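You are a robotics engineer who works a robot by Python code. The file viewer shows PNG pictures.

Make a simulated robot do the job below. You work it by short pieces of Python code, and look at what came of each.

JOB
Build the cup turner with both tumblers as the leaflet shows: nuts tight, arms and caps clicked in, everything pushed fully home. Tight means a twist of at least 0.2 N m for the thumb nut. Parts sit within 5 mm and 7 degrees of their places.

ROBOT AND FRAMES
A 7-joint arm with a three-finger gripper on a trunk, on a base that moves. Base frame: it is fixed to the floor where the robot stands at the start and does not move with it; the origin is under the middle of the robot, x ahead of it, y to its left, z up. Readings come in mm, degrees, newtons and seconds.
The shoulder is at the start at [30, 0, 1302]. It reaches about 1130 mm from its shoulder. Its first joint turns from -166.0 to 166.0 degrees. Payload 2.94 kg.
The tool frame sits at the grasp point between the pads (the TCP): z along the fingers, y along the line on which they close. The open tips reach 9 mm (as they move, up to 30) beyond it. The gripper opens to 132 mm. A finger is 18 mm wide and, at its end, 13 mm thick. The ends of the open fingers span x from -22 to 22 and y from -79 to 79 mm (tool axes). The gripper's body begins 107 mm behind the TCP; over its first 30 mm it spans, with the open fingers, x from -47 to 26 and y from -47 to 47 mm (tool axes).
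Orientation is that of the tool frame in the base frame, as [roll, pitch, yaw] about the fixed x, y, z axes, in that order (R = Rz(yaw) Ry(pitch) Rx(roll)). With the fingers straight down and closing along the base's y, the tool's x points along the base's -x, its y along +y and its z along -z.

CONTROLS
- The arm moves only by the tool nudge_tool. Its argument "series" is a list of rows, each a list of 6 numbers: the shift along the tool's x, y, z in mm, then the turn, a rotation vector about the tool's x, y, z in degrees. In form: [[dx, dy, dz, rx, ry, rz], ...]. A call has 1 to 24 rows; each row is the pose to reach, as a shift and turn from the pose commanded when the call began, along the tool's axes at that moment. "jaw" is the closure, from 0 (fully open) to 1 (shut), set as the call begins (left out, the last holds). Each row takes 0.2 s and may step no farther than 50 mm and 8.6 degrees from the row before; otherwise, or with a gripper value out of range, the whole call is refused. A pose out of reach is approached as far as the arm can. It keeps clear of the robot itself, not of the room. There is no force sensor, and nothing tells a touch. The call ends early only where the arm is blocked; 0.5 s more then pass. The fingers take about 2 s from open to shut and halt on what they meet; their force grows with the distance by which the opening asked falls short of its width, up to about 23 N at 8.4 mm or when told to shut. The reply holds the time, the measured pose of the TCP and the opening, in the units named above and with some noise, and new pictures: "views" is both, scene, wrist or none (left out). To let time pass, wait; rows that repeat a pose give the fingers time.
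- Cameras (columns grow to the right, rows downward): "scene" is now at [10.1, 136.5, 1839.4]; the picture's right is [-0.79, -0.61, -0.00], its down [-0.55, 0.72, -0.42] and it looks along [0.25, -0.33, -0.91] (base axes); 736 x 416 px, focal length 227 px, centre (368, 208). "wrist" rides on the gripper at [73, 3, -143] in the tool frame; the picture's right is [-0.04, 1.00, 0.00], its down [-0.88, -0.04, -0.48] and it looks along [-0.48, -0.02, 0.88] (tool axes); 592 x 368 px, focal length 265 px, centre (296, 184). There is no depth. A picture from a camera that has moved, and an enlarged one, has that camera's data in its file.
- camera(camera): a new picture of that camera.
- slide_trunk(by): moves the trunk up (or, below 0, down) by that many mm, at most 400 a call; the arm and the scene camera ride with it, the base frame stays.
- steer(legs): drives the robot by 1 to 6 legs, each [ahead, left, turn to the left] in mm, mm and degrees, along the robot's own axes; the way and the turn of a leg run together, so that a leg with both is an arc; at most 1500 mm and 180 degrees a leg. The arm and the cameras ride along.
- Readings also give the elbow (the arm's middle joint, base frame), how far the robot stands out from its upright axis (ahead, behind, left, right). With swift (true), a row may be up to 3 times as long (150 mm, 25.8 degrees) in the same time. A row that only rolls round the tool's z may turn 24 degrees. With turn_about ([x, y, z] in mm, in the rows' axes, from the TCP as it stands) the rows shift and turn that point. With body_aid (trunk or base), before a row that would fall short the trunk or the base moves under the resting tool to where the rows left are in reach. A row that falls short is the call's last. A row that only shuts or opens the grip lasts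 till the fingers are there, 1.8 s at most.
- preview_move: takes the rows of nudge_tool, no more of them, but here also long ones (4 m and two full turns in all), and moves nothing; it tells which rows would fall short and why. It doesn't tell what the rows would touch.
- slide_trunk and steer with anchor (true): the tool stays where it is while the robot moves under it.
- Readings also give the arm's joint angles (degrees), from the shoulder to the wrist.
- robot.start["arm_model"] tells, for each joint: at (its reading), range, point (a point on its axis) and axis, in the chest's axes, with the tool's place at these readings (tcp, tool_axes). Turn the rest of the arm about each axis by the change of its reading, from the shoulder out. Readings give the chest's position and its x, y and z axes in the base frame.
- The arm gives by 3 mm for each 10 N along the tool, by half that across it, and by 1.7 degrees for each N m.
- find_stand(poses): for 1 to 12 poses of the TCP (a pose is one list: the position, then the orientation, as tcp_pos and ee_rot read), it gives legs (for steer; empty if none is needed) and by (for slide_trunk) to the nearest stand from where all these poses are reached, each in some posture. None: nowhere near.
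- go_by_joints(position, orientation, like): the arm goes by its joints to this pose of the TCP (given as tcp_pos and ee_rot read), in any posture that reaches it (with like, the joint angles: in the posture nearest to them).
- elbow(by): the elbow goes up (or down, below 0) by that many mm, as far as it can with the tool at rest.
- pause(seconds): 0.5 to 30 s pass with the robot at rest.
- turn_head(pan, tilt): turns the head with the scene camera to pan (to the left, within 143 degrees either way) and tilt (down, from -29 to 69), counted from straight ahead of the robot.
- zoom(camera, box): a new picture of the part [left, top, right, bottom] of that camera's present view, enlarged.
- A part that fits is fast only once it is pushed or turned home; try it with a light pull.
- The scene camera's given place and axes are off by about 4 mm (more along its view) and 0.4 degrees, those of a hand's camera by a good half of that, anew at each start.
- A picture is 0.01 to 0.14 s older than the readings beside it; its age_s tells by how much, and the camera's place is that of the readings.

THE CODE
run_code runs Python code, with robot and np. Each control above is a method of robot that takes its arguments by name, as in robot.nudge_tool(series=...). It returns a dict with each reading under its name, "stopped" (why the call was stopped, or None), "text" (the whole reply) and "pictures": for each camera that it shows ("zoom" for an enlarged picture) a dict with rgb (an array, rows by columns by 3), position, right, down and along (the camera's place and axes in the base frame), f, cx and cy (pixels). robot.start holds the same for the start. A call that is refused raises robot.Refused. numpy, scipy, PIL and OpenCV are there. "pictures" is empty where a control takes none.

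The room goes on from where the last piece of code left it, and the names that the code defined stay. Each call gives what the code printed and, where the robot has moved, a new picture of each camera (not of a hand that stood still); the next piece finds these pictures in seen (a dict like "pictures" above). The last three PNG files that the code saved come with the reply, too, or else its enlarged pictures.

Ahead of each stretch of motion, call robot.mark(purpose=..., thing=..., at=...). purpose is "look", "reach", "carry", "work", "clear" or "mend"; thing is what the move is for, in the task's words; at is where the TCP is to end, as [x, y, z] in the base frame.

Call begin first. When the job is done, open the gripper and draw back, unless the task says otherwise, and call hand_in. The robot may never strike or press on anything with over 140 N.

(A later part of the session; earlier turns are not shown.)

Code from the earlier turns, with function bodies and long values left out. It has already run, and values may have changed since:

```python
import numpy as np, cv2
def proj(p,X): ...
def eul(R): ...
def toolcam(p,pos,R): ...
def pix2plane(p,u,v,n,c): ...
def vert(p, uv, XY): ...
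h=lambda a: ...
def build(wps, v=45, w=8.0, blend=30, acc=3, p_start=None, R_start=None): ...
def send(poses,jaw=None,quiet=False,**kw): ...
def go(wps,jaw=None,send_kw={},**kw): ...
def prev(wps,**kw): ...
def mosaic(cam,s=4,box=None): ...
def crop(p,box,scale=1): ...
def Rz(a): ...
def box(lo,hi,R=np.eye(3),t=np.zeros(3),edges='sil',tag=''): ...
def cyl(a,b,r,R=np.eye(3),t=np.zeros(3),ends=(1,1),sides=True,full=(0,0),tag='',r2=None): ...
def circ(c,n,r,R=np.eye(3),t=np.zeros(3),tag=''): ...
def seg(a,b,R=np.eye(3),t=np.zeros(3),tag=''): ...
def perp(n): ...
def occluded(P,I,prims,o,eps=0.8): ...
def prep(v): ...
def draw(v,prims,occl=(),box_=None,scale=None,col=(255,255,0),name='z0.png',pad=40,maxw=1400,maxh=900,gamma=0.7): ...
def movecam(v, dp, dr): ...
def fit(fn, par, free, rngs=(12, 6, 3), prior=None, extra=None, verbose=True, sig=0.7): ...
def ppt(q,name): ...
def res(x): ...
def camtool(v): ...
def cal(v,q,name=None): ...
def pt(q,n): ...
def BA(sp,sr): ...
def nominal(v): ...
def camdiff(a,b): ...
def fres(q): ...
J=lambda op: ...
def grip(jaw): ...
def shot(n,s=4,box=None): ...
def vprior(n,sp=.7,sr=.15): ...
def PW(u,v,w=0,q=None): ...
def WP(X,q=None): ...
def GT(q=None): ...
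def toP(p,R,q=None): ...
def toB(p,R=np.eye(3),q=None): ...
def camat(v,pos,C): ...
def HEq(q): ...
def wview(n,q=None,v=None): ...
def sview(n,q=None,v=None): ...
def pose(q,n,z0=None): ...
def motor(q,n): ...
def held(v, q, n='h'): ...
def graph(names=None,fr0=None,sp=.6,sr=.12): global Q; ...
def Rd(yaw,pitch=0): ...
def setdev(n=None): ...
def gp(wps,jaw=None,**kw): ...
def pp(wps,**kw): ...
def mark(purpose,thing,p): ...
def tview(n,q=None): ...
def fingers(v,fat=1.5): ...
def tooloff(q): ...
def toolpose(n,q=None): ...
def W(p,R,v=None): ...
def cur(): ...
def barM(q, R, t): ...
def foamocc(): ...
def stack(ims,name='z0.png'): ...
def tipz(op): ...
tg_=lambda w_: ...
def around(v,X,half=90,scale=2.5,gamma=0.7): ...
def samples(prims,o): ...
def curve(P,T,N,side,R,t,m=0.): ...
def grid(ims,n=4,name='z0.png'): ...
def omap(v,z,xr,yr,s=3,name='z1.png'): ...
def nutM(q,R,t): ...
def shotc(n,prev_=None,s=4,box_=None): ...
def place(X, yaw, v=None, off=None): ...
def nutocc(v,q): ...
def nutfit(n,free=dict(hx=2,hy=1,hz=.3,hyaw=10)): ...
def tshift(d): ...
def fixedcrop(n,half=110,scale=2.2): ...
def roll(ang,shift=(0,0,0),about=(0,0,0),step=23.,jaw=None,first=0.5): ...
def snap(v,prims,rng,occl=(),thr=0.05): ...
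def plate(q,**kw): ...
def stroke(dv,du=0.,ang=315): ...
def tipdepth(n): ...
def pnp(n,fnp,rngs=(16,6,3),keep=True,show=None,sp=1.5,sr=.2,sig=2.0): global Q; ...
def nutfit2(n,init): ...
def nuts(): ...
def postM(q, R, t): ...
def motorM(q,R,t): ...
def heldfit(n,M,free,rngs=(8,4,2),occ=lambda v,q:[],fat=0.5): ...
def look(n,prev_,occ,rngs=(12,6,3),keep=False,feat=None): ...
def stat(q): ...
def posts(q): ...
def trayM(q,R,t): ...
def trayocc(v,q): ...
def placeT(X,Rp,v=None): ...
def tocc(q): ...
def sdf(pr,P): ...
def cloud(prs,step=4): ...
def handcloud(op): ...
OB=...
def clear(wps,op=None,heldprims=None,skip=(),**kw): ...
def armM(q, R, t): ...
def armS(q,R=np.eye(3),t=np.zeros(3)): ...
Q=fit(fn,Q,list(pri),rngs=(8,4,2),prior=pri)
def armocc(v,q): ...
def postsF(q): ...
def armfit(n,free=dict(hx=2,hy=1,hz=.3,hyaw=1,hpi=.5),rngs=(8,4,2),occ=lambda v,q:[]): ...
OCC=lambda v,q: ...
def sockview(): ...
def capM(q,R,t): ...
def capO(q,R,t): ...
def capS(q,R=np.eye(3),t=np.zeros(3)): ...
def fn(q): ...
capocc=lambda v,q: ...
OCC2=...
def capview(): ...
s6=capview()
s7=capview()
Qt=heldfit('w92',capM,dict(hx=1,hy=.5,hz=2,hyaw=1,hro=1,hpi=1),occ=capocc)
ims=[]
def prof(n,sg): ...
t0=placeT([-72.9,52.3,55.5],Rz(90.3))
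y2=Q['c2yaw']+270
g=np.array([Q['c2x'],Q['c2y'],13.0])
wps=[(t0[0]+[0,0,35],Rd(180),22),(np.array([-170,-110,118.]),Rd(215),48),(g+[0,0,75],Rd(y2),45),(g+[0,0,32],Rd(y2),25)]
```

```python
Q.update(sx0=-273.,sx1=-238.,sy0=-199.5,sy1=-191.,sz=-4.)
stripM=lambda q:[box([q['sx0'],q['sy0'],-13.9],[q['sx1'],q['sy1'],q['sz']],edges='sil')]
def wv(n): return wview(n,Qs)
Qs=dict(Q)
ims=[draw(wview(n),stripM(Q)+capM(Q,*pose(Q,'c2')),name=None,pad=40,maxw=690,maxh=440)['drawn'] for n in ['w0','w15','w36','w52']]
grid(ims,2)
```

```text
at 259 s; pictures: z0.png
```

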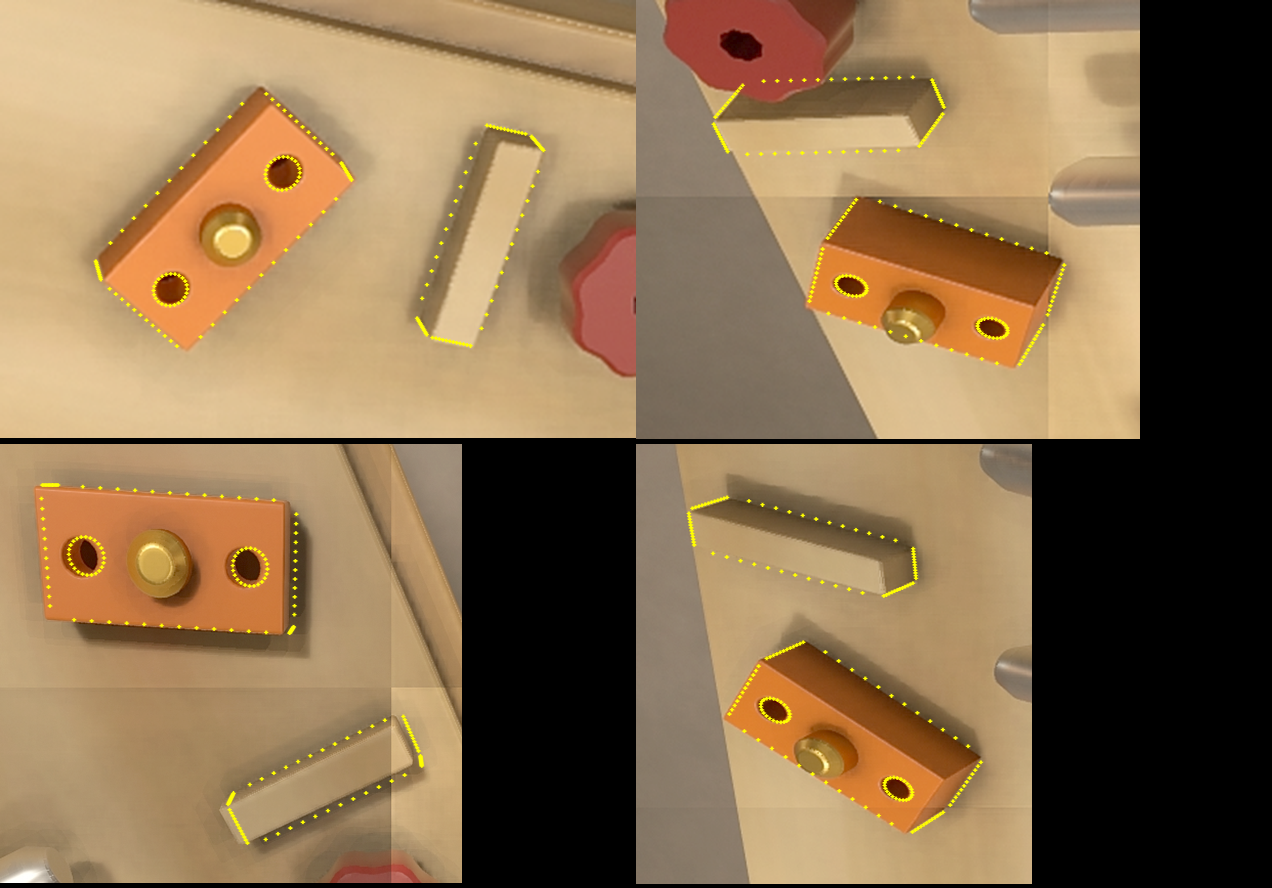

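```python
OB['strip2']=[box([-273,-198.7,-14],[-238,-191,-4])]
mark('clear','first cap',t0[0]+[0,0,35])
r=gp([placeT([-72.9,52.3,55.5],Rz(90.3),3)])
r=grip(J(48))
s8=capview()
setdev(None)
mark('reach','second cap',g)
r=gp(wps,blend=25)
shot('w93')
def fn(q):
    v=wview('w93',q);return [(v,capM(q,*pose(q,'c2')),capO(q,*pose(q,'c2'))+fingers(v))]
Qt=fit(fn,Q,['c2x','c2y','c2yaw'],rngs=(14,6,3))
v=wview('w93');print(v['tp'],eul(v['tR']))
c=draw(v,capM(Qt,*pose(Qt,'c2'))+OB['strip2'],fingers(v),pad=100,maxh=500)
stack([s8,c['drawn']])
```

```text
t=260.1 rows=3 tcp=[ 482.5 -186.5  910.1] rot=[179.9, 0.7, 165.4] err=[-0.04  1.52  2.2 ] rerr=[-0.02  0.32  0.06] open=40.1 q=[22.7, 26.1, 37.9, 98.7, 0.8, 16.4, -8.8] stopped=None
t=260.8 rows=1 tcp=[ 480.6 -187.1  909. ] rot=[179.9, 0.7, 165.4] err=[-1.94  0.92  1.1 ] rerr=[-0.02  0.32  0.06] open=48.1 q=[22.7, 26.3, 38.0, 98.6, 0.8, 16.2, -8.9] stopped=None
t=264.0 rows=13 tcp=[ 236.1 -423.   872.8] rot=[-179.9, 0.3, -133.0] err=[-1.84  1.37  2.21] rerr=[ 0.14 -0.2   0.06] open=48.1 q=[64.3, 29.2, 40.7, 97.1, 1.2, 12.9, -112.5] stopped=None
n,med: [(120, 0.32)]
c2x=-248.96(0.02), c2y=-239.52(0.02), c2yaw=-28.44(0.10)
[-248.98 -239.01   45.  ] [-180.      0.   -118.28]
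at 264 s; pictures: scene, wrist, z0.png
```

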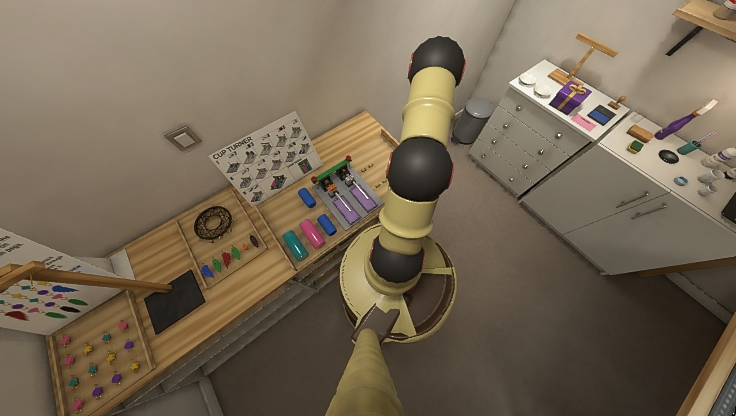

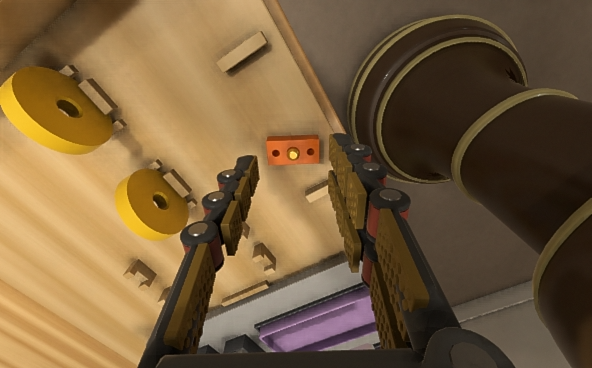

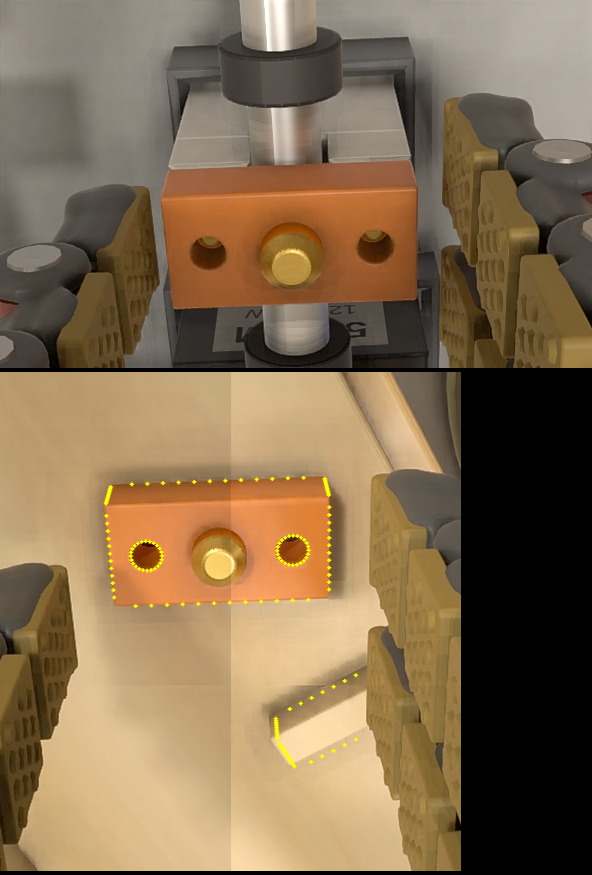

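```python
y2=Qt['c2yaw']+270;R_=Rd(y2)
g=np.array([Qt['c2x'],Qt['c2y'],13.0])+R_[:,0]*0.8-R_[:,1]*0.8
OB['cap2']=capS(Qt,*pose(Qt,'c2'))
b=clear([(g,R_,12)],op=48)
if min(x[0] for x in b.values())>1.5:
    r=gp([(g,R_,12)])
    r=grip(1.0)
    shot('w94')
    Q.update(hx=-.8,hy=0,hz=-26.7,hyaw=-90,hro=0,hpi=0)
    Qt=heldfit('w94',capM,dict(hx=2,hy=1,hz=1,hyaw=2,hro=1,hpi=1),occ=capocc)
    v=wview('w94');c=draw(v,capM(Qt,*held(v,Qt)),fingers(v,.5),pad=100,maxh=600)
```

```text
rows 4 near: {('hand', 'cap2'): (2.9, 4.0), ('hand', 'strip2'): (4.1, 2.7), ('hand', 'floor'): (1.8, 4.0)}
t=265.3 rows=4 tcp=[ 235.2 -425.4  839.9] rot=[-179.9, 0.3, -133.0] err=[-2.7   0.59  1.31] rerr=[ 0.14 -0.2   0.22] open=48.1 q=[64.4, 33.1, 41.7, 94.3, 1.3, 10.7, -112.8] stopped=None
t=266.5 rows=1 tcp=[ 237.5 -425.8  840.7] rot=[179.9, 0.2, -133.0] err=[-0.4   0.19  2.11] rerr=[0.2  0.01 0.22] open=39.7 q=[64.3, 33.2, 41.5, 94.1, 0.8, 11.1, -112.1] stopped=None
n,med: [(77, 0.3)]
hx=-0.96(0.11), hy=0.12(0.13), hz=-26.32(0.24), hyaw=-90.25(0.36), hro=0.15(0.32), hpi=-0.10(0.73)
held at [-248.08 -239.81  -13.32] [  0.15  -0.1  151.31] tool [-248.64 -240.6    13.  ]
at 267 s; pictures: scene, wrist, z0.png
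```

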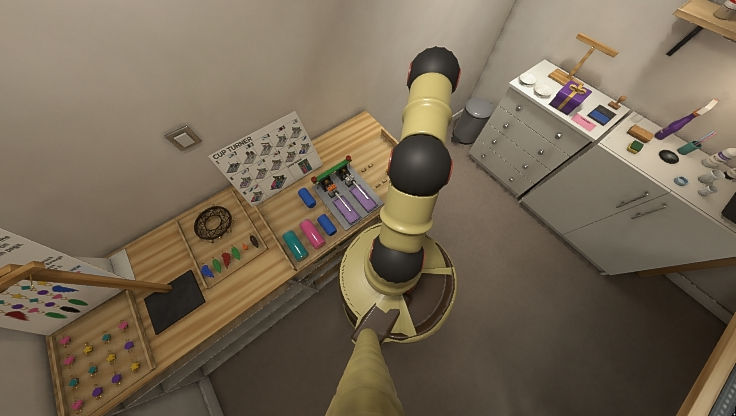

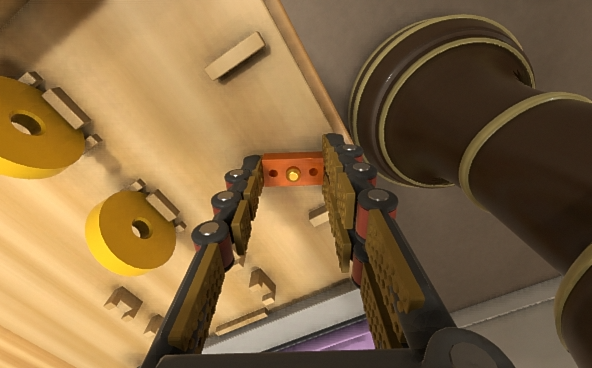

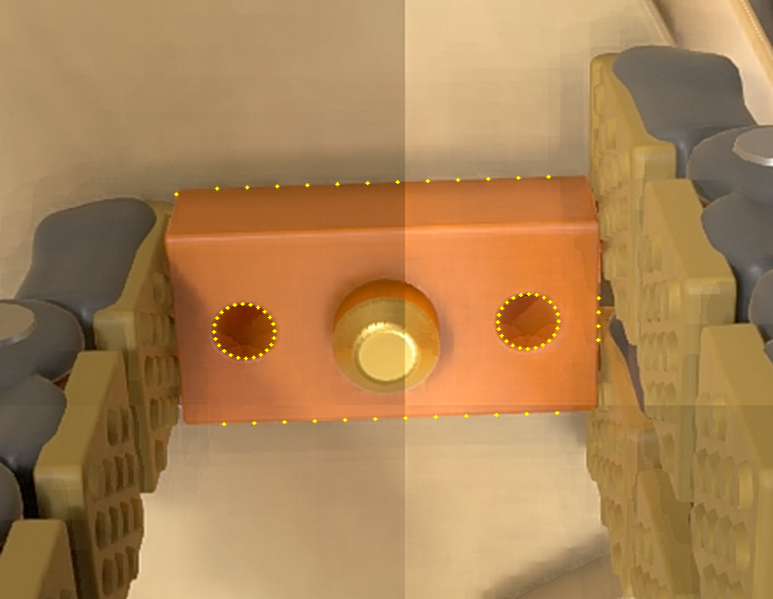

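```python
Q.update({k_:Qt[k_] for k_ in ('hx','hy','hz','hyaw')})
OB.pop('cap2',None)
p0=cur()[0]
wps=[(p0+[0,0,35],R_,22),placeT([-170,-150,78],Rz(118),45),placeT([-73.8,-52.6,88],Rz(90),40),placeT([-73.8,-52.6,69],Rz(90),12)]
b=clear(wps,heldprims=capS(Q),blend=20,skip=('floor',))
if min(x[0] for x in b.values())>3:
    mark('carry','second cap',placeT([-73.3,-52.7,57],Rz(90))[0])
    r=gp(wps,blend=20)
    OCC2=lambda v,q:tocc(q)+capS(q,*held(v,q))+posts(q)+OB['armL']+OB['armR']+OB['capL']
    look('w95',None,OCC2)
    Qt=heldfit('w95',capM,dict(hx=1,hy=.5,hz=.5,hyaw=1,hro=1,hpi=1),occ=capocc)
    v=wview('w95');c=draw(v,capM(Qt,*held(v,Qt))+postM(Q,*pose(Q,'pR')),fingers(v,.5)+OB['armR'],pad=100)
```

```text
rows 12 near: {('hand', 'strip2'): (6.4, 0.3), ('part', 'posts'): (7.5, 12.0), ('hand', 'posts'): (9.6, 12.0)}
t=269.4 rows=12 tcp=[ 452.8 -289.4  922.3] rot=[179.8, 0.1, 165.6] err=[-1.07 -0.12  1.08] rerr=[ 0.16 -0.07  0.13] open=39.7 q=[34.6, 26.8, 36.7, 95.4, 0.8, 20.8, -20.9] stopped=None
n,med: [(286, 0.24)]
w95x=0.48(0.18), w95y=-1.21(0.14), w95z=-0.69(0.17), w95a=0.31(0.09), w95b=-0.01(0.10), w95c=-0.05(0.05)
n,med: [(77, 0.37)]
hx=-0.93(0.11), hy=-0.00(0.11), hz=-26.26(0.22), hyaw=-90.13(0.31), hro=0.83(0.33), hpi=-0.53(0.62)
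held at [-73.35 -53.55  68.37] [ 0.82 -0.84 90.07] tool [-74.28 -53.69  94.63]
at 269 s; pictures: scene, wrist, z0.png
```

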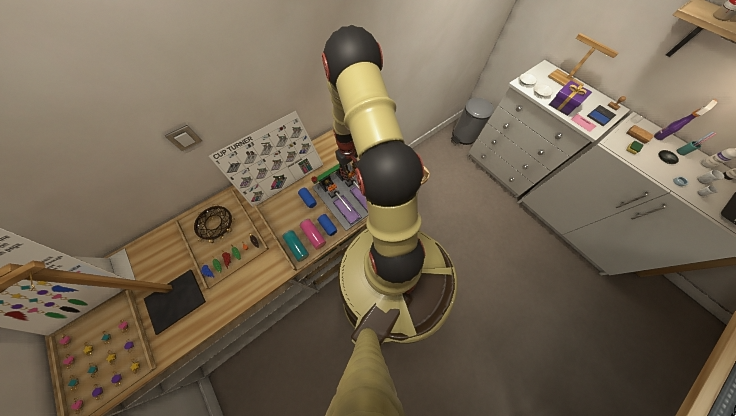

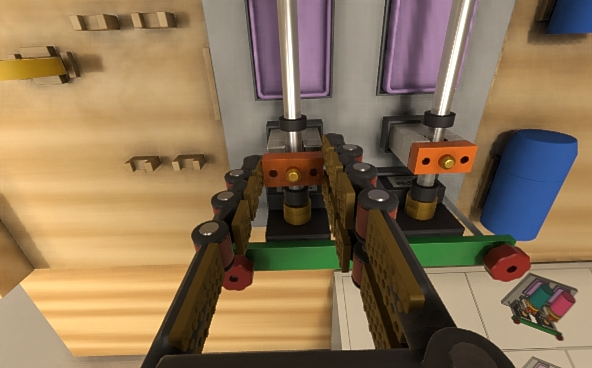

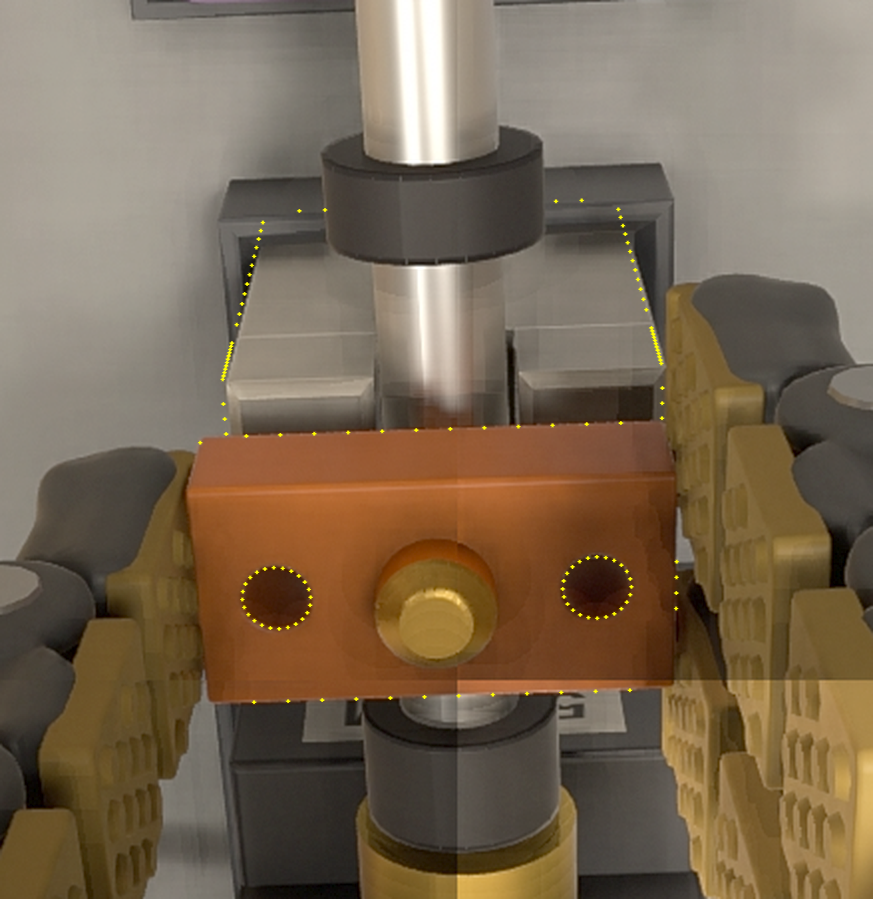

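```python
Q.update({k_:Qt[k_] for k_ in ('hx','hy','hz','hyaw')});Q['hro']=.5
setdev('w95')
wps=[placeT([-73.1,-52.4,65.5],Rz(90.0),3),placeT([-73.1,-52.4,57.5],Rz(90.0),3)]
r=gp(wps,blend=1)
look('w96','w95',OCC2)
Qt=heldfit('w96',capM,dict(hx=1,hy=.5,hz=1,hyaw=1,hro=1,hpi=1),occ=capocc)
s0=capview();grid([s0],1)
```

```text
t=270.6 rows=5 tcp=[ 453.1 -288.1  911.9] rot=[-179.8, 0.4, 165.6] err=[-1.13 -0.06  1.55] rerr=[0.11 0.13 0.2 ] open=39.7 q=[34.4, 27.7, 37.3, 95.0, 0.2, 19.3, -20.2] stopped=None
n,med: [(290, 0.26)]
w96x=0.58(0.16), w96y=-1.29(0.12), w96z=-0.06(0.15), w96a=0.29(0.09), w96b=0.08(0.10), w96c=0.06(0.05)
n,med: [(76, 0.32)]
hx=-0.98(0.11), hy=-0.02(0.11), hz=-26.33(0.23), hyaw=-90.00(0.30), hro=0.78(0.34), hpi=-0.68(0.61)
held at [-72.99 -52.48  58.06] [ 0.38 -0.66 90.24] tool [-74.16 -52.49  84.39]
at 271 s; pictures: scene, wrist, z0.png
```

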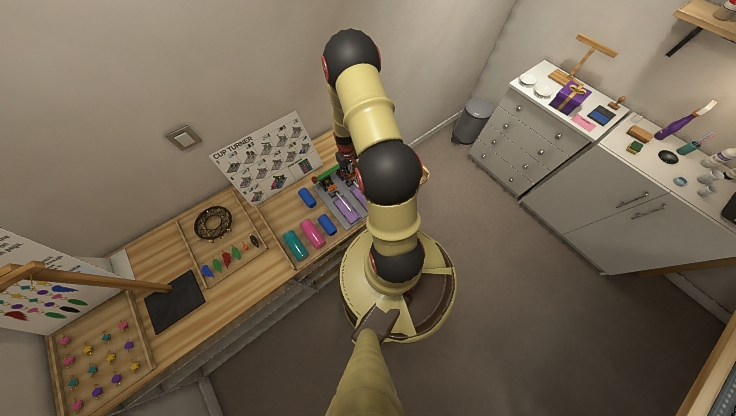

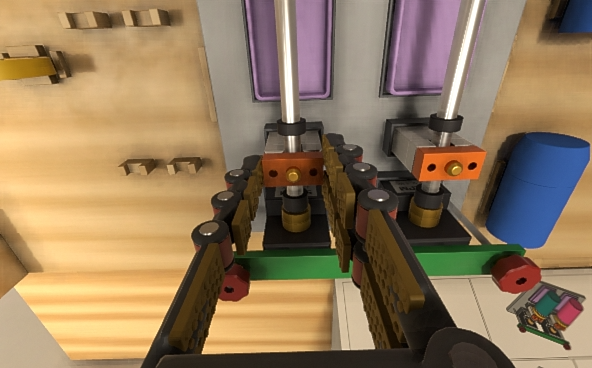

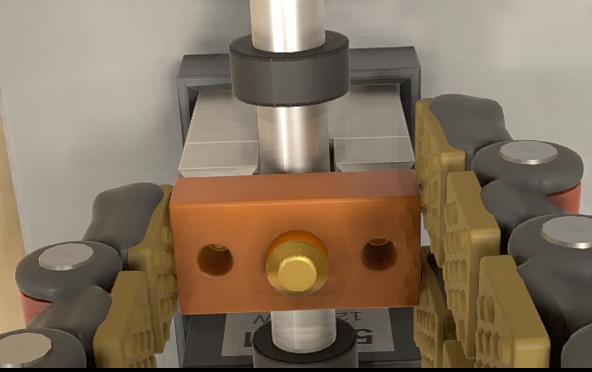

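```python
setdev('w96')
mark('work','second cap (press to click)',placeT([-73.0,-52.45,56.8],Rz(90.1))[0])
r=gp([placeT([-73.0,-52.45,49.0],Rz(90.1),3)])
look('w97','w96',OCC2,rngs=(20,10,5,3))
Qt=heldfit('w97',capM,dict(hx=1,hy=.5,hz=2,hyaw=1,hro=1,hpi=1),occ=capocc)
mark('work','second cap (light pull check)',placeT([-73.0,-52.45,59],Rz(90.1))[0])
r=gp([placeT([-73.0,-52.45,56.0],Rz(90.1),4),placeT([-73.0,-52.45,59.3],Rz(90.1),1.5)],blend=0)
look('w98','w96',OCC2,rngs=(20,10,5,3))
Qt=heldfit('w98',capM,dict(hx=1,hy=.5,hz=2,hyaw=1,hro=1,hpi=1),occ=capocc)
ims=[]
for n in ['w96','w97','w98']:
    v=wview(n);R,t=held(v,Qt)
    a=proj(v,t+R@[0,0,6])
    c=crop(v,[a[0]-150,a[1]-130,a[0]+150,a[1]+70],2.3);ims.append((255*(c['rgb']/255.)**.55).astype(np.uint8))
grid(ims,2)
for sg in (1,-1):
    for n in ['w96','w97','w98']: print(n,prof(n,sg).tolist())
```

```text
t=271.6 rows=5 tcp=[ 452.8 -287.2  910.7] rot=[-179.8, 0.5, 165.6] err=[-1.45  0.8   9.48] rerr=[0.09 0.13 0.21] open=39.7 q=[34.4, 28.2, 37.2, 94.5, 0.5, 19.4, -20.5] stopped=None
n,med: [(271, 0.37)]
w97x=0.75(0.17), w97y=-1.14(0.13), w97z=7.81(0.22), w97a=0.25(0.10), w97b=0.11(0.12), w97c=0.06(0.05)
n,med: [(76, 0.32)]
hx=-0.94(0.11), hy=-0.04(0.11), hz=-26.25(0.23), hyaw=-89.90(0.30), hro=1.10(0.35), hpi=-0.70(0.59)
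held at [-72.84 -52.28  56.88] [ 0.63 -0.67 90.34] tool [-73.99 -52.3   83.12]
t=272.8 rows=5 tcp=[ 452.3 -287.   911.1] rot=[-179.9, 0.6, 165.6] err=[-1.94  1.01 -0.42] rerr=[0.16 0.01 0.21] open=39.7 q=[34.5, 27.6, 37.5, 95.2, 0.6, 19.0, -20.6] stopped=None
n,med: [(289, 0.28)]
w98x=0.28(0.15), w98y=-1.14(0.12), w98z=-1.70(0.15), w98a=0.24(0.09), w98b=0.04(0.10), w98c=0.11(0.05)
n,med: [(77, 0.27)]
hx=-0.93(0.11), hy=-0.02(0.11), hz=-26.24(0.23), hyaw=-89.97(0.30), hro=1.29(0.35), hpi=-0.63(0.59)
held at [-73.28 -52.3   57.69] [ 0.75 -0.58 90.32] tool [-74.45 -52.3   83.91]
w96 [30, 29, 30, 30, 35, 21, 15, 15, 15, 14, 17, 20, 4, 1, 4, 4, 3, 3, 3, 4, 3, 3, 3, 3, 3, 4, 3, 2, 2, 5]
w97 [30, 30, 31, 30, 35, 35, 21, 23, 22, 21, 21, 19, 18, 17, 20, 18, 7, 2, 3, 3, 3, 4, 3, 3, 3, 3, 3, 2, 2, 3]
w98 [29, 30, 31, 29, 32, 35, 22, 23, 22, 21, 21, 19, 18, 18, 19, 18, 7, 1, 3, 4, 4, 4, 4, 3, 2, 3, 3, 3, 2, 3]
w96 [49, 48, 50, 49, 45, 41, 43, 44, 40, 28, 26, 24, 10, 6, 7, 8, 8, 8, 7, 8, 7, 7, 7, 8, 7, 6, 7, 6, 7, 6]
w97 [54, 54, 53, 52, 48, 44, 51, 56, 57, 55, 54, 51, 50, 42, 27, 25, 22, 7, 7, 8, 8, 9, 9, 9, 9, 9, 8, 8, 8, 9]
w98 [59, 59, 58, 56, 55, 51, 57, 59, 61, 58, 56, 55, 55, 46, 29, 27, 24, 9, 9, 9, 10, 10, 10, 10, 10, 11, 10, 10, 10, 10]
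at 273 s; pictures: scene, wrist, z0.png
```

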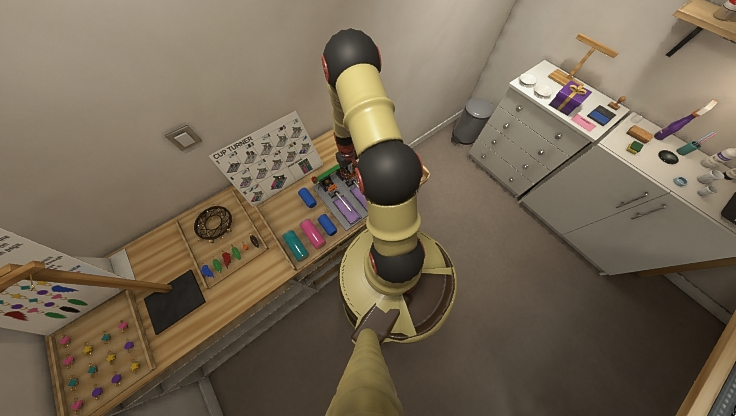

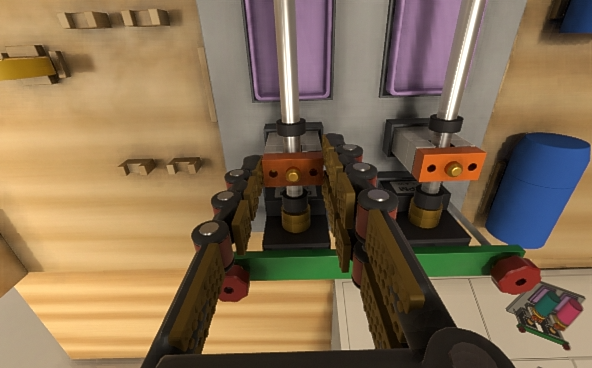

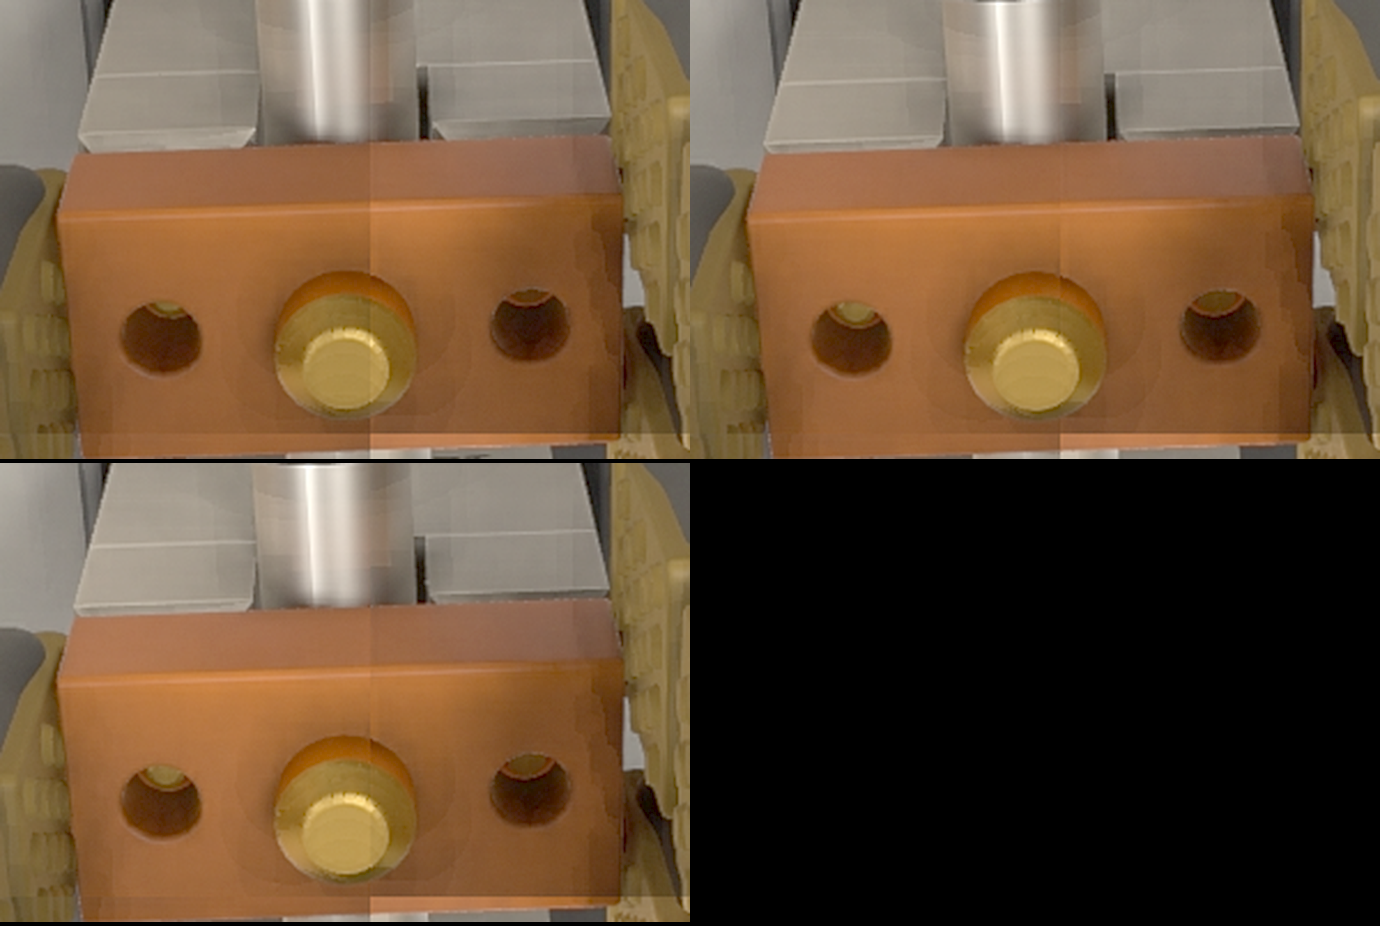

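```python
Q.update(cRx=-73.,cRy=-52.35,cRz=56.8,cRyaw=90.3)
OB['capR']=capS(Q,*pose(Q,'cR'))
ims=[]
for n in ['w78','w80','w84','w85','w93','w94']:
    v=wview(n);a=proj(v,[-133,-259,15]);b=proj(v,[-133,-345,15]);print(n,a,b)
    lo=np.minimum(a,b)-230;hi=np.maximum(a,b)+230
    bx=[max(0,lo[0]),max(0,lo[1]),min(2368,hi[0]),min(1472,hi[1])]
    c=crop(v,bx,min(690/(bx[2]-bx[0]),520/(bx[3]-bx[1])));ims.append((255*(c['rgb']/255.)**.7).astype(np.uint8))
grid(ims,2)
```

```text
w78 [862.72 514.59] [393.11 534.33]
w80 [771.97 604.19] [182.03 629.2 ]
w84 [764.99 213.11] [525.95 636.11]
w85 [664.89 223.39] [403.01 719.83]
w93 [612.39 847.23] [226.08 468.75]
w94 [532.93 961.02] [ 52.92 539.03]
at 273 s; pictures: z0.png
```

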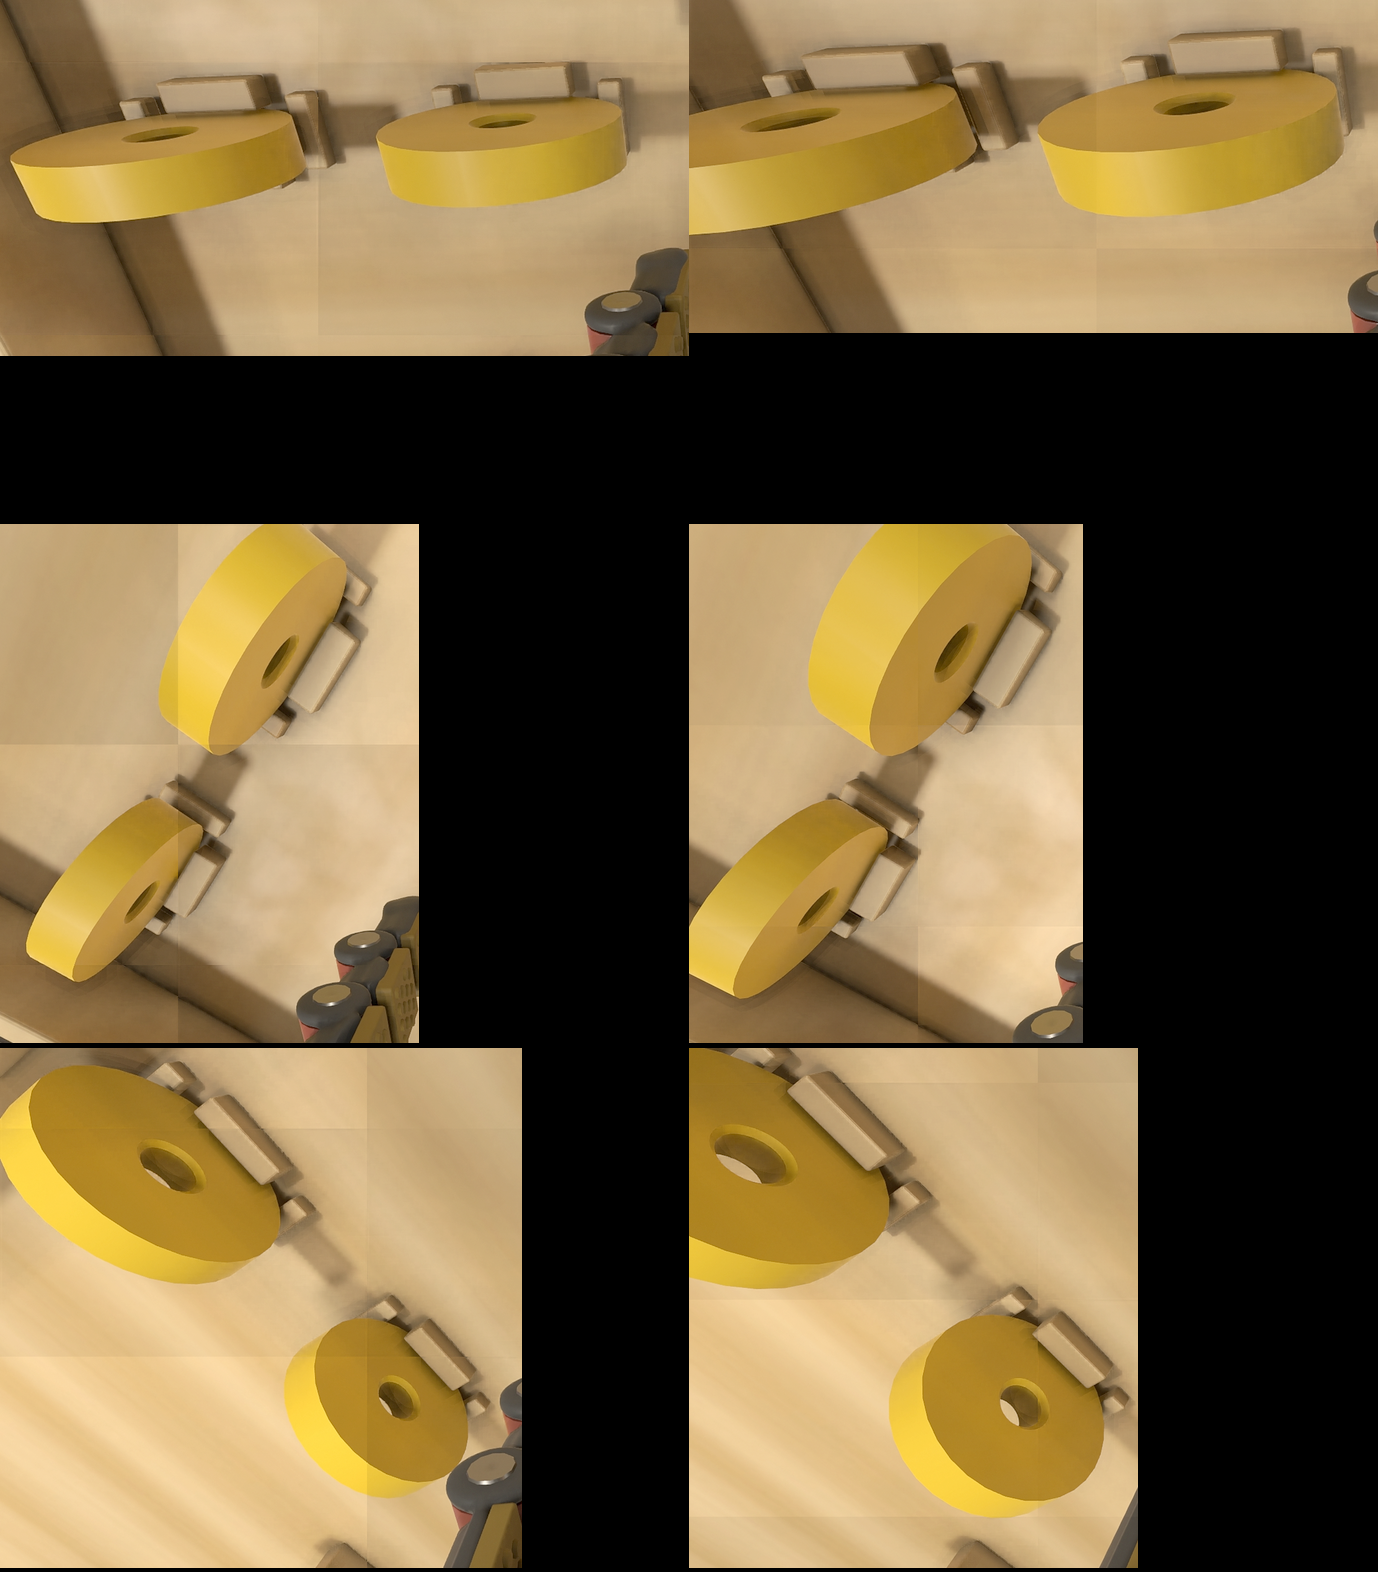

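```python
def discM(q,R,t):
    h=q['dT']/2
    return [cyl([-h,0,0],[h,0,0],q['dR'],R,t)]
Q.update(dT=14.,dR=29.,d1x=-133.,d1y=-259.,d1z=15.,d1yaw=0.,d2x=-133.,d2y=-345.,d2z=15.,d2yaw=0.)
V=['w78','w80','w84','w85','w93','w94']
def fn(q):
    q['d1z']=q['d2z']=q['dz']
    return [(wview(n,q),discM(q,*pose(q,'d1'))+discM(q,*pose(q,'d2')),fingers(wview(n,q))+[box([-150,-400,-14],[-115,-220,-2],edges='none')]) for n in V]
Q['dz']=15.
ims=[draw(v,p,o,name=None,pad=20,maxw=690,maxh=400)['drawn'] for v,p,o in fn(Q)];grid(ims,2)
```

```text
at 273 s; pictures: z0.png
```

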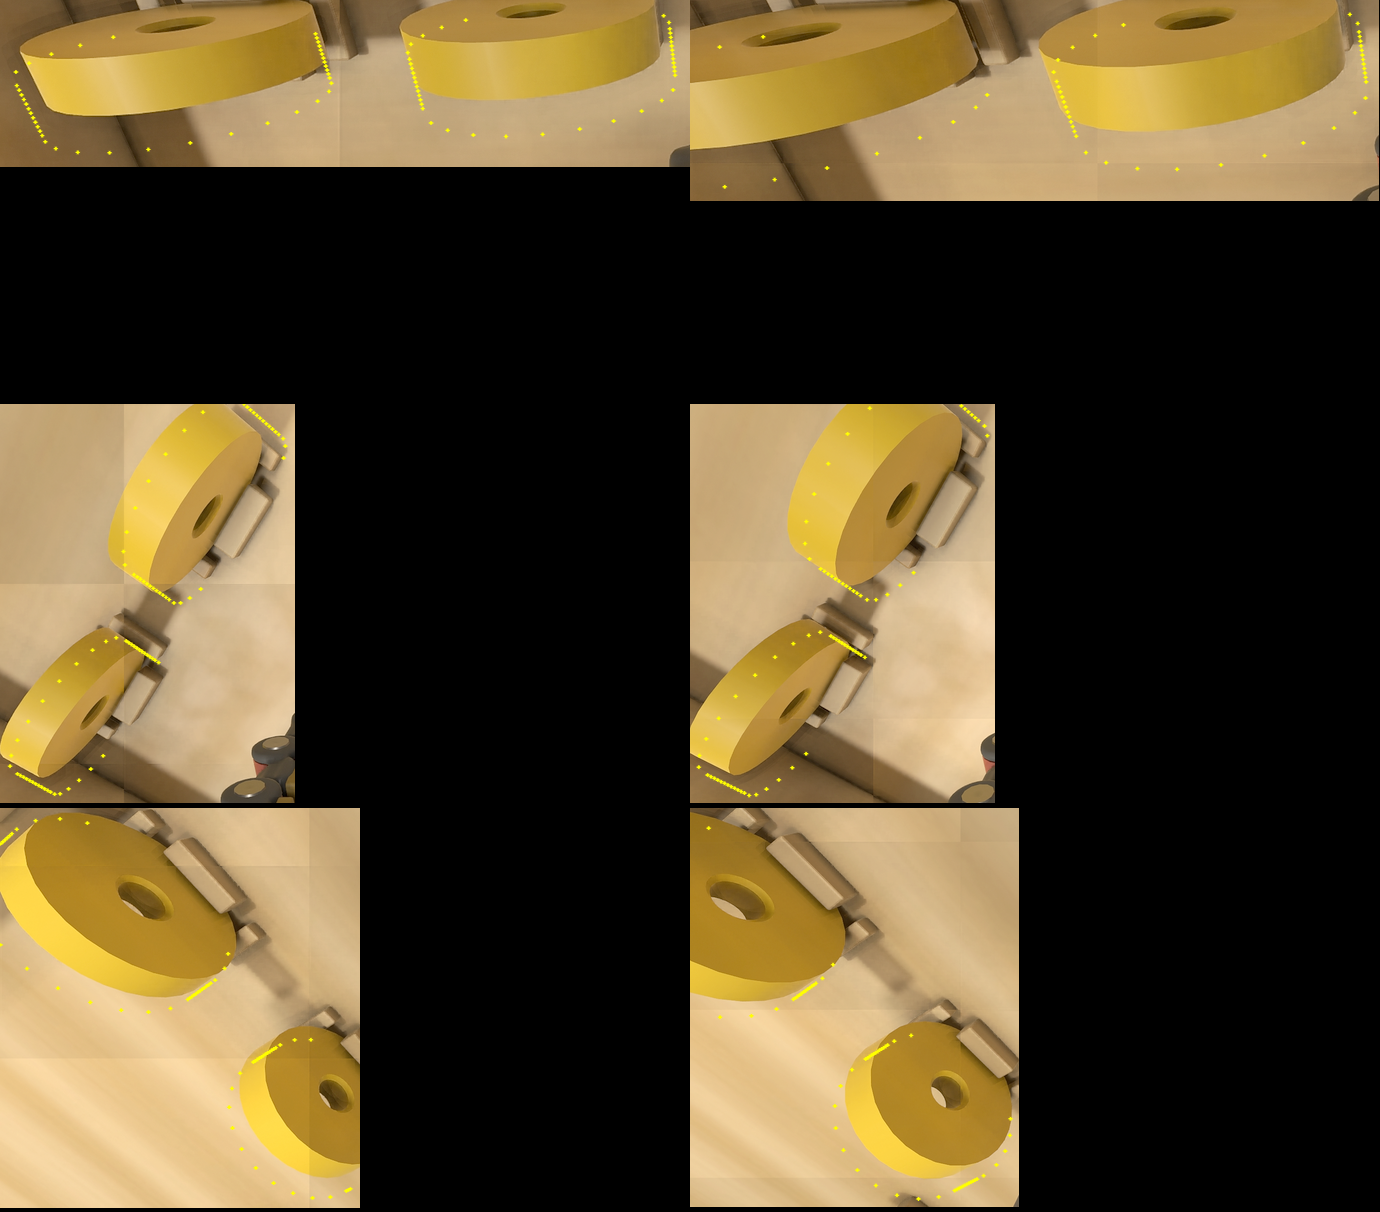

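```python
def discM(q,R,t):
    h=q['dT']/2
    return [cyl([-h,0,0],[h,0,0],q['dR'],R,t,full=(1,1))]+[circ([sg*(h+.05),0,0],[1,0,0],q['dh'],R,t) for sg in (1,-1)]
Q.update(d1x=-140.,d2x=-140.,dR=28.,dh=7.8,dz=15.)
def fn(q):
    q['d1z']=q['d2z']=q['dz']
    return [(wview(n,q),discM(q,*pose(q,'d1'))+discM(q,*pose(q,'d2')),fingers(wview(n,q))+[box([-158,-400,-14],[-122,-220,-2],edges='none')]) for n in V]
fr=['dT','dR','dz','dh','d1x','d1y','d1yaw','d2x','d2y','d2yaw']
Qt=fit(fn,Q,fr,rngs=(24,12,6))
Qt=fit(fn,Qt,fr+[n+k_ for n in V for k_ in 'xyz'],rngs=(6,3),prior={n+k_:.7 for n in V for k_ in 'xyz'})
ims=[draw(v,p,o,name=None,pad=20,maxw=690,maxh=400)['drawn'] for v,p,o in fn(Qt)];grid(ims,2)
```

```text
n,med: [(152, 2.46), (115, 1.38), (145, 0.65), (113, 4.8), (127, 2.25), (102, 2.38)]
dT=11.76(0.02), dR=28.39(0.01), dz=13.17(0.02), dh=7.54(0.02), d1x=-138.62(0.01), d1y=-261.97(0.01), d1yaw=0.16(0.05), d2x=-138.95(0.01), d2y=-344.67(0.02), d2yaw=-0.16(0.04)
n,med: [(152, 0.44), (115, 0.28), (147, 0.38), (135, 0.6), (130, 0.6), (120, 0.54)]
dT=11.98(0.04), dR=28.10(0.08), dz=13.42(0.56), dh=7.79(0.03), d1x=-138.52(0.32), d1y=-261.75(0.29), d1yaw=-0.29(0.04), d2x=-138.84(0.32), d2y=-344.39(0.43), d2yaw=-0.22(0.04), w78x=0.36(0.29), w78y=-0.81(0.31), w78z=0.01(0.30), w80x=-0.02(0.29), w80y=0.17(0.31), w80z=-0.40(0.30), w84x=-0.03(0.41), w84y=-0.24(0.30), w84z=-0.49(0.29), w85x=0.68(0.41), w85y=-0.87(0.30), w85z=0.17(0.30), w93x=-0.69(0.42), w93y=0.90(0.34), w93z=0.46(0.29), w94x=-0.32(0.42), w94y=0.85(0.35), w94z=0.26(0.30)
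at 273 s; pictures: z0.png
```

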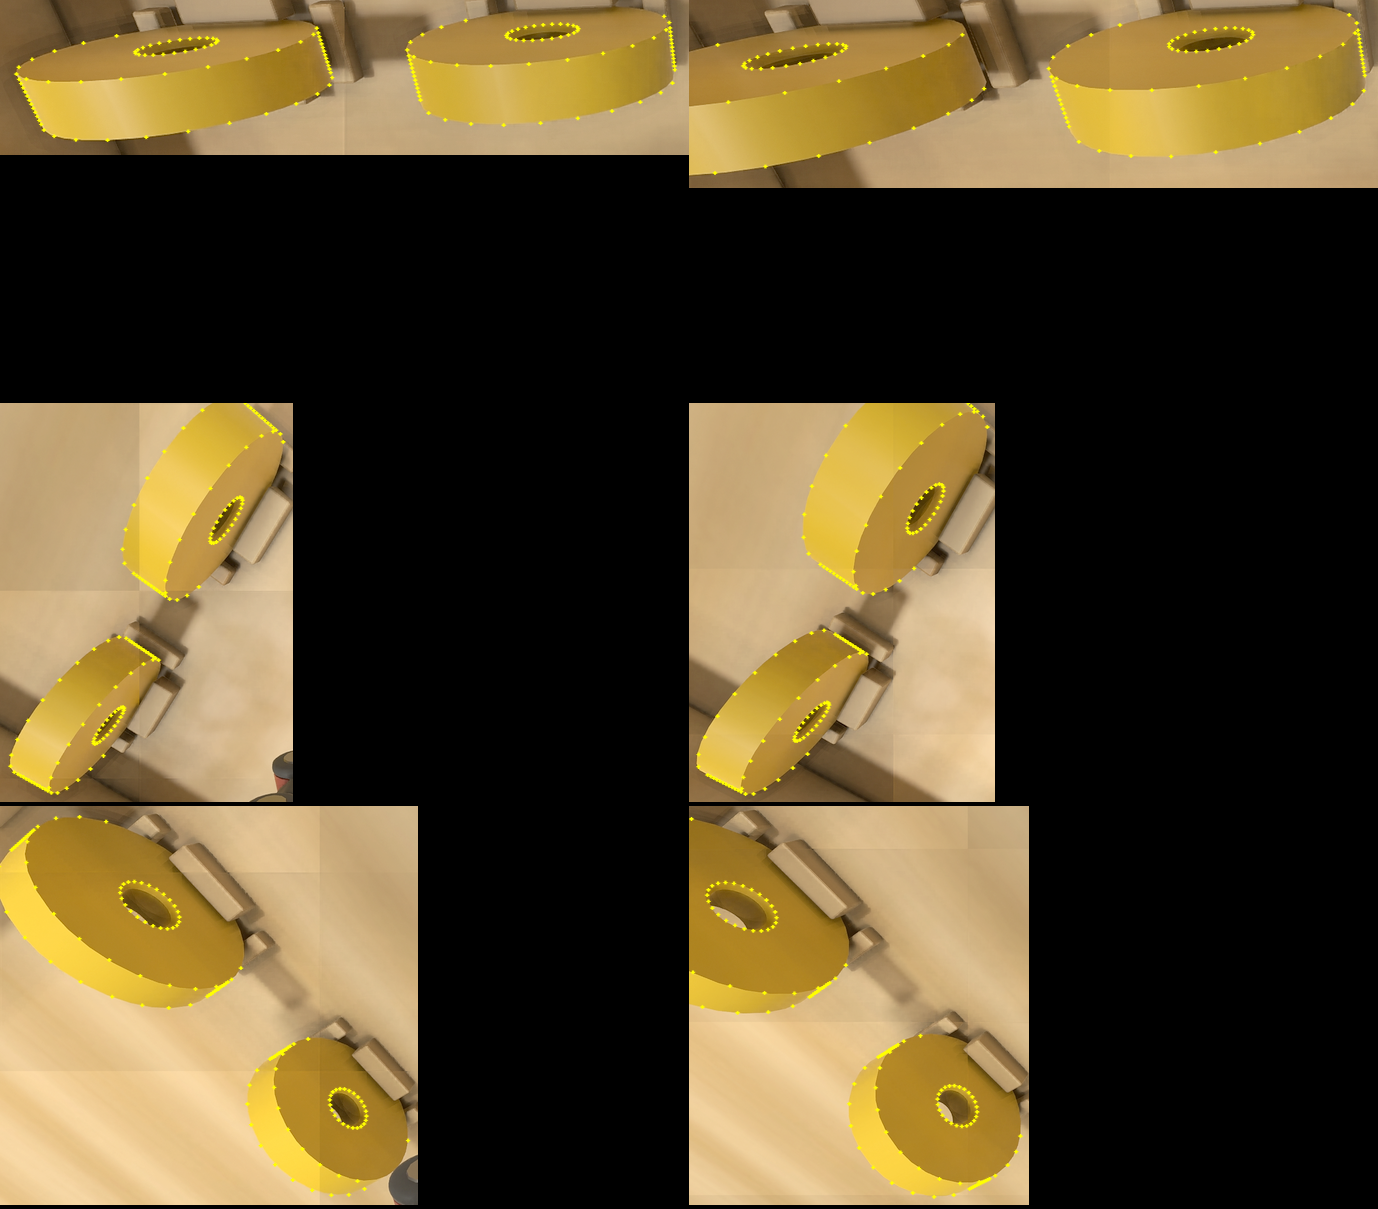

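```python
Q.update({k_:Qt[k_] for k_ in fr});Q.update(dT=12.,dR=28.,d1z=14.,d2z=14.)
def discS(q,R=np.eye(3),t=np.zeros(3)): return [cyl([-6,0,0],[6,0,0],28,R,t)]
OB['disc1']=discS(Q,*pose(Q,'d1'));OB['disc2']=discS(Q,*pose(Q,'d2'))
def endM(q,R,t):
    L=q['aL'];return [cyl([-L+q['aP'],0,0],[-100,0,0],q['as'],R,t,ends=(0,0)),cyl([-L,0,0],[-L+q['aP'],0,0],q['ae'],R,t,ends=(1,0),r2=q['as'])]
Q.update(aP=6.,ae=3.7)
ims=[]
for n,nm in [('w78','a2'),('w81','aL'),('w82','aL'),('w72','a2')]:
    v=wview(n);R,t=pose(Q,nm)
    if n=='w78': t=t+[0,1.2,0]
    a=proj(v,t+R@[-191,0,0]);print(a)
    ims.append(draw(v,endM(Q,R,t),box_=[a[0]-80,max(0,a[1]-60),a[0]+80,max(0,a[1]-60)+200],scale=2.2,name=None)['drawn'])
grid(ims,4)
```

```text
[1160.55   -2.33]
[1901.49   66.49]
[2012.61  -19.96]
[844.49   6.7 ]
at 273 s; pictures: z0.png
```

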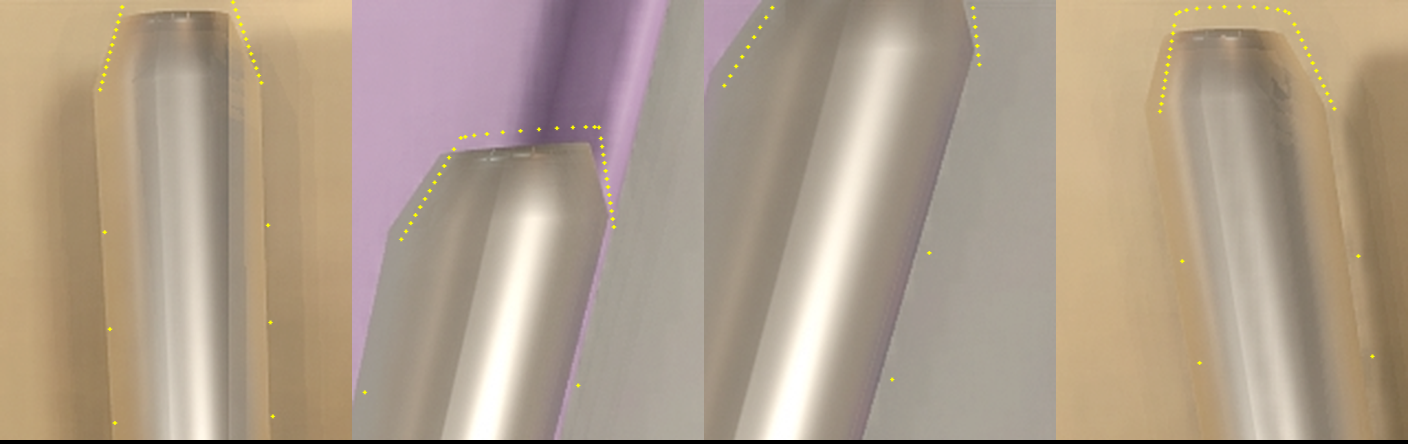

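```python
Q.update(aL=190.,aP=5.,ae=3.9)
t0=placeT([-73.0,-52.45,55.5],Rz(90.1),3)
g=np.array([Q['d1x'],Q['d1y'],50.0])
wps=[(t0[0]+[0,0,32],Rd(180),22),(np.array([-125,-200,118.]),Rd(245),45),(g+[0,0,55],Rd(270),35),(g+[0,0,32],Rd(270),20)]
clear([t0]+wps+[(g,Rd(270))],op=48,blend=25)
pp(wps+[(g,Rd(270))])
# insertion poses for the discs, reach check
pp([(np.array([-138,-200,120.]),Rd(270)),(np.array([-240,0,120.]),Rd(270)),(np.array([-240,52,86.]),Rd(270)),(np.array([-107,52,86.]),Rd(270))])
```

```text
rows 17 near: {('hand', 'posts'): (4.3, 1.0), ('hand', 'capR'): (3.1, 0.5)}
16 every row is in reach
22 every row is in reach
at 273 s; pictures: scene, wrist
```

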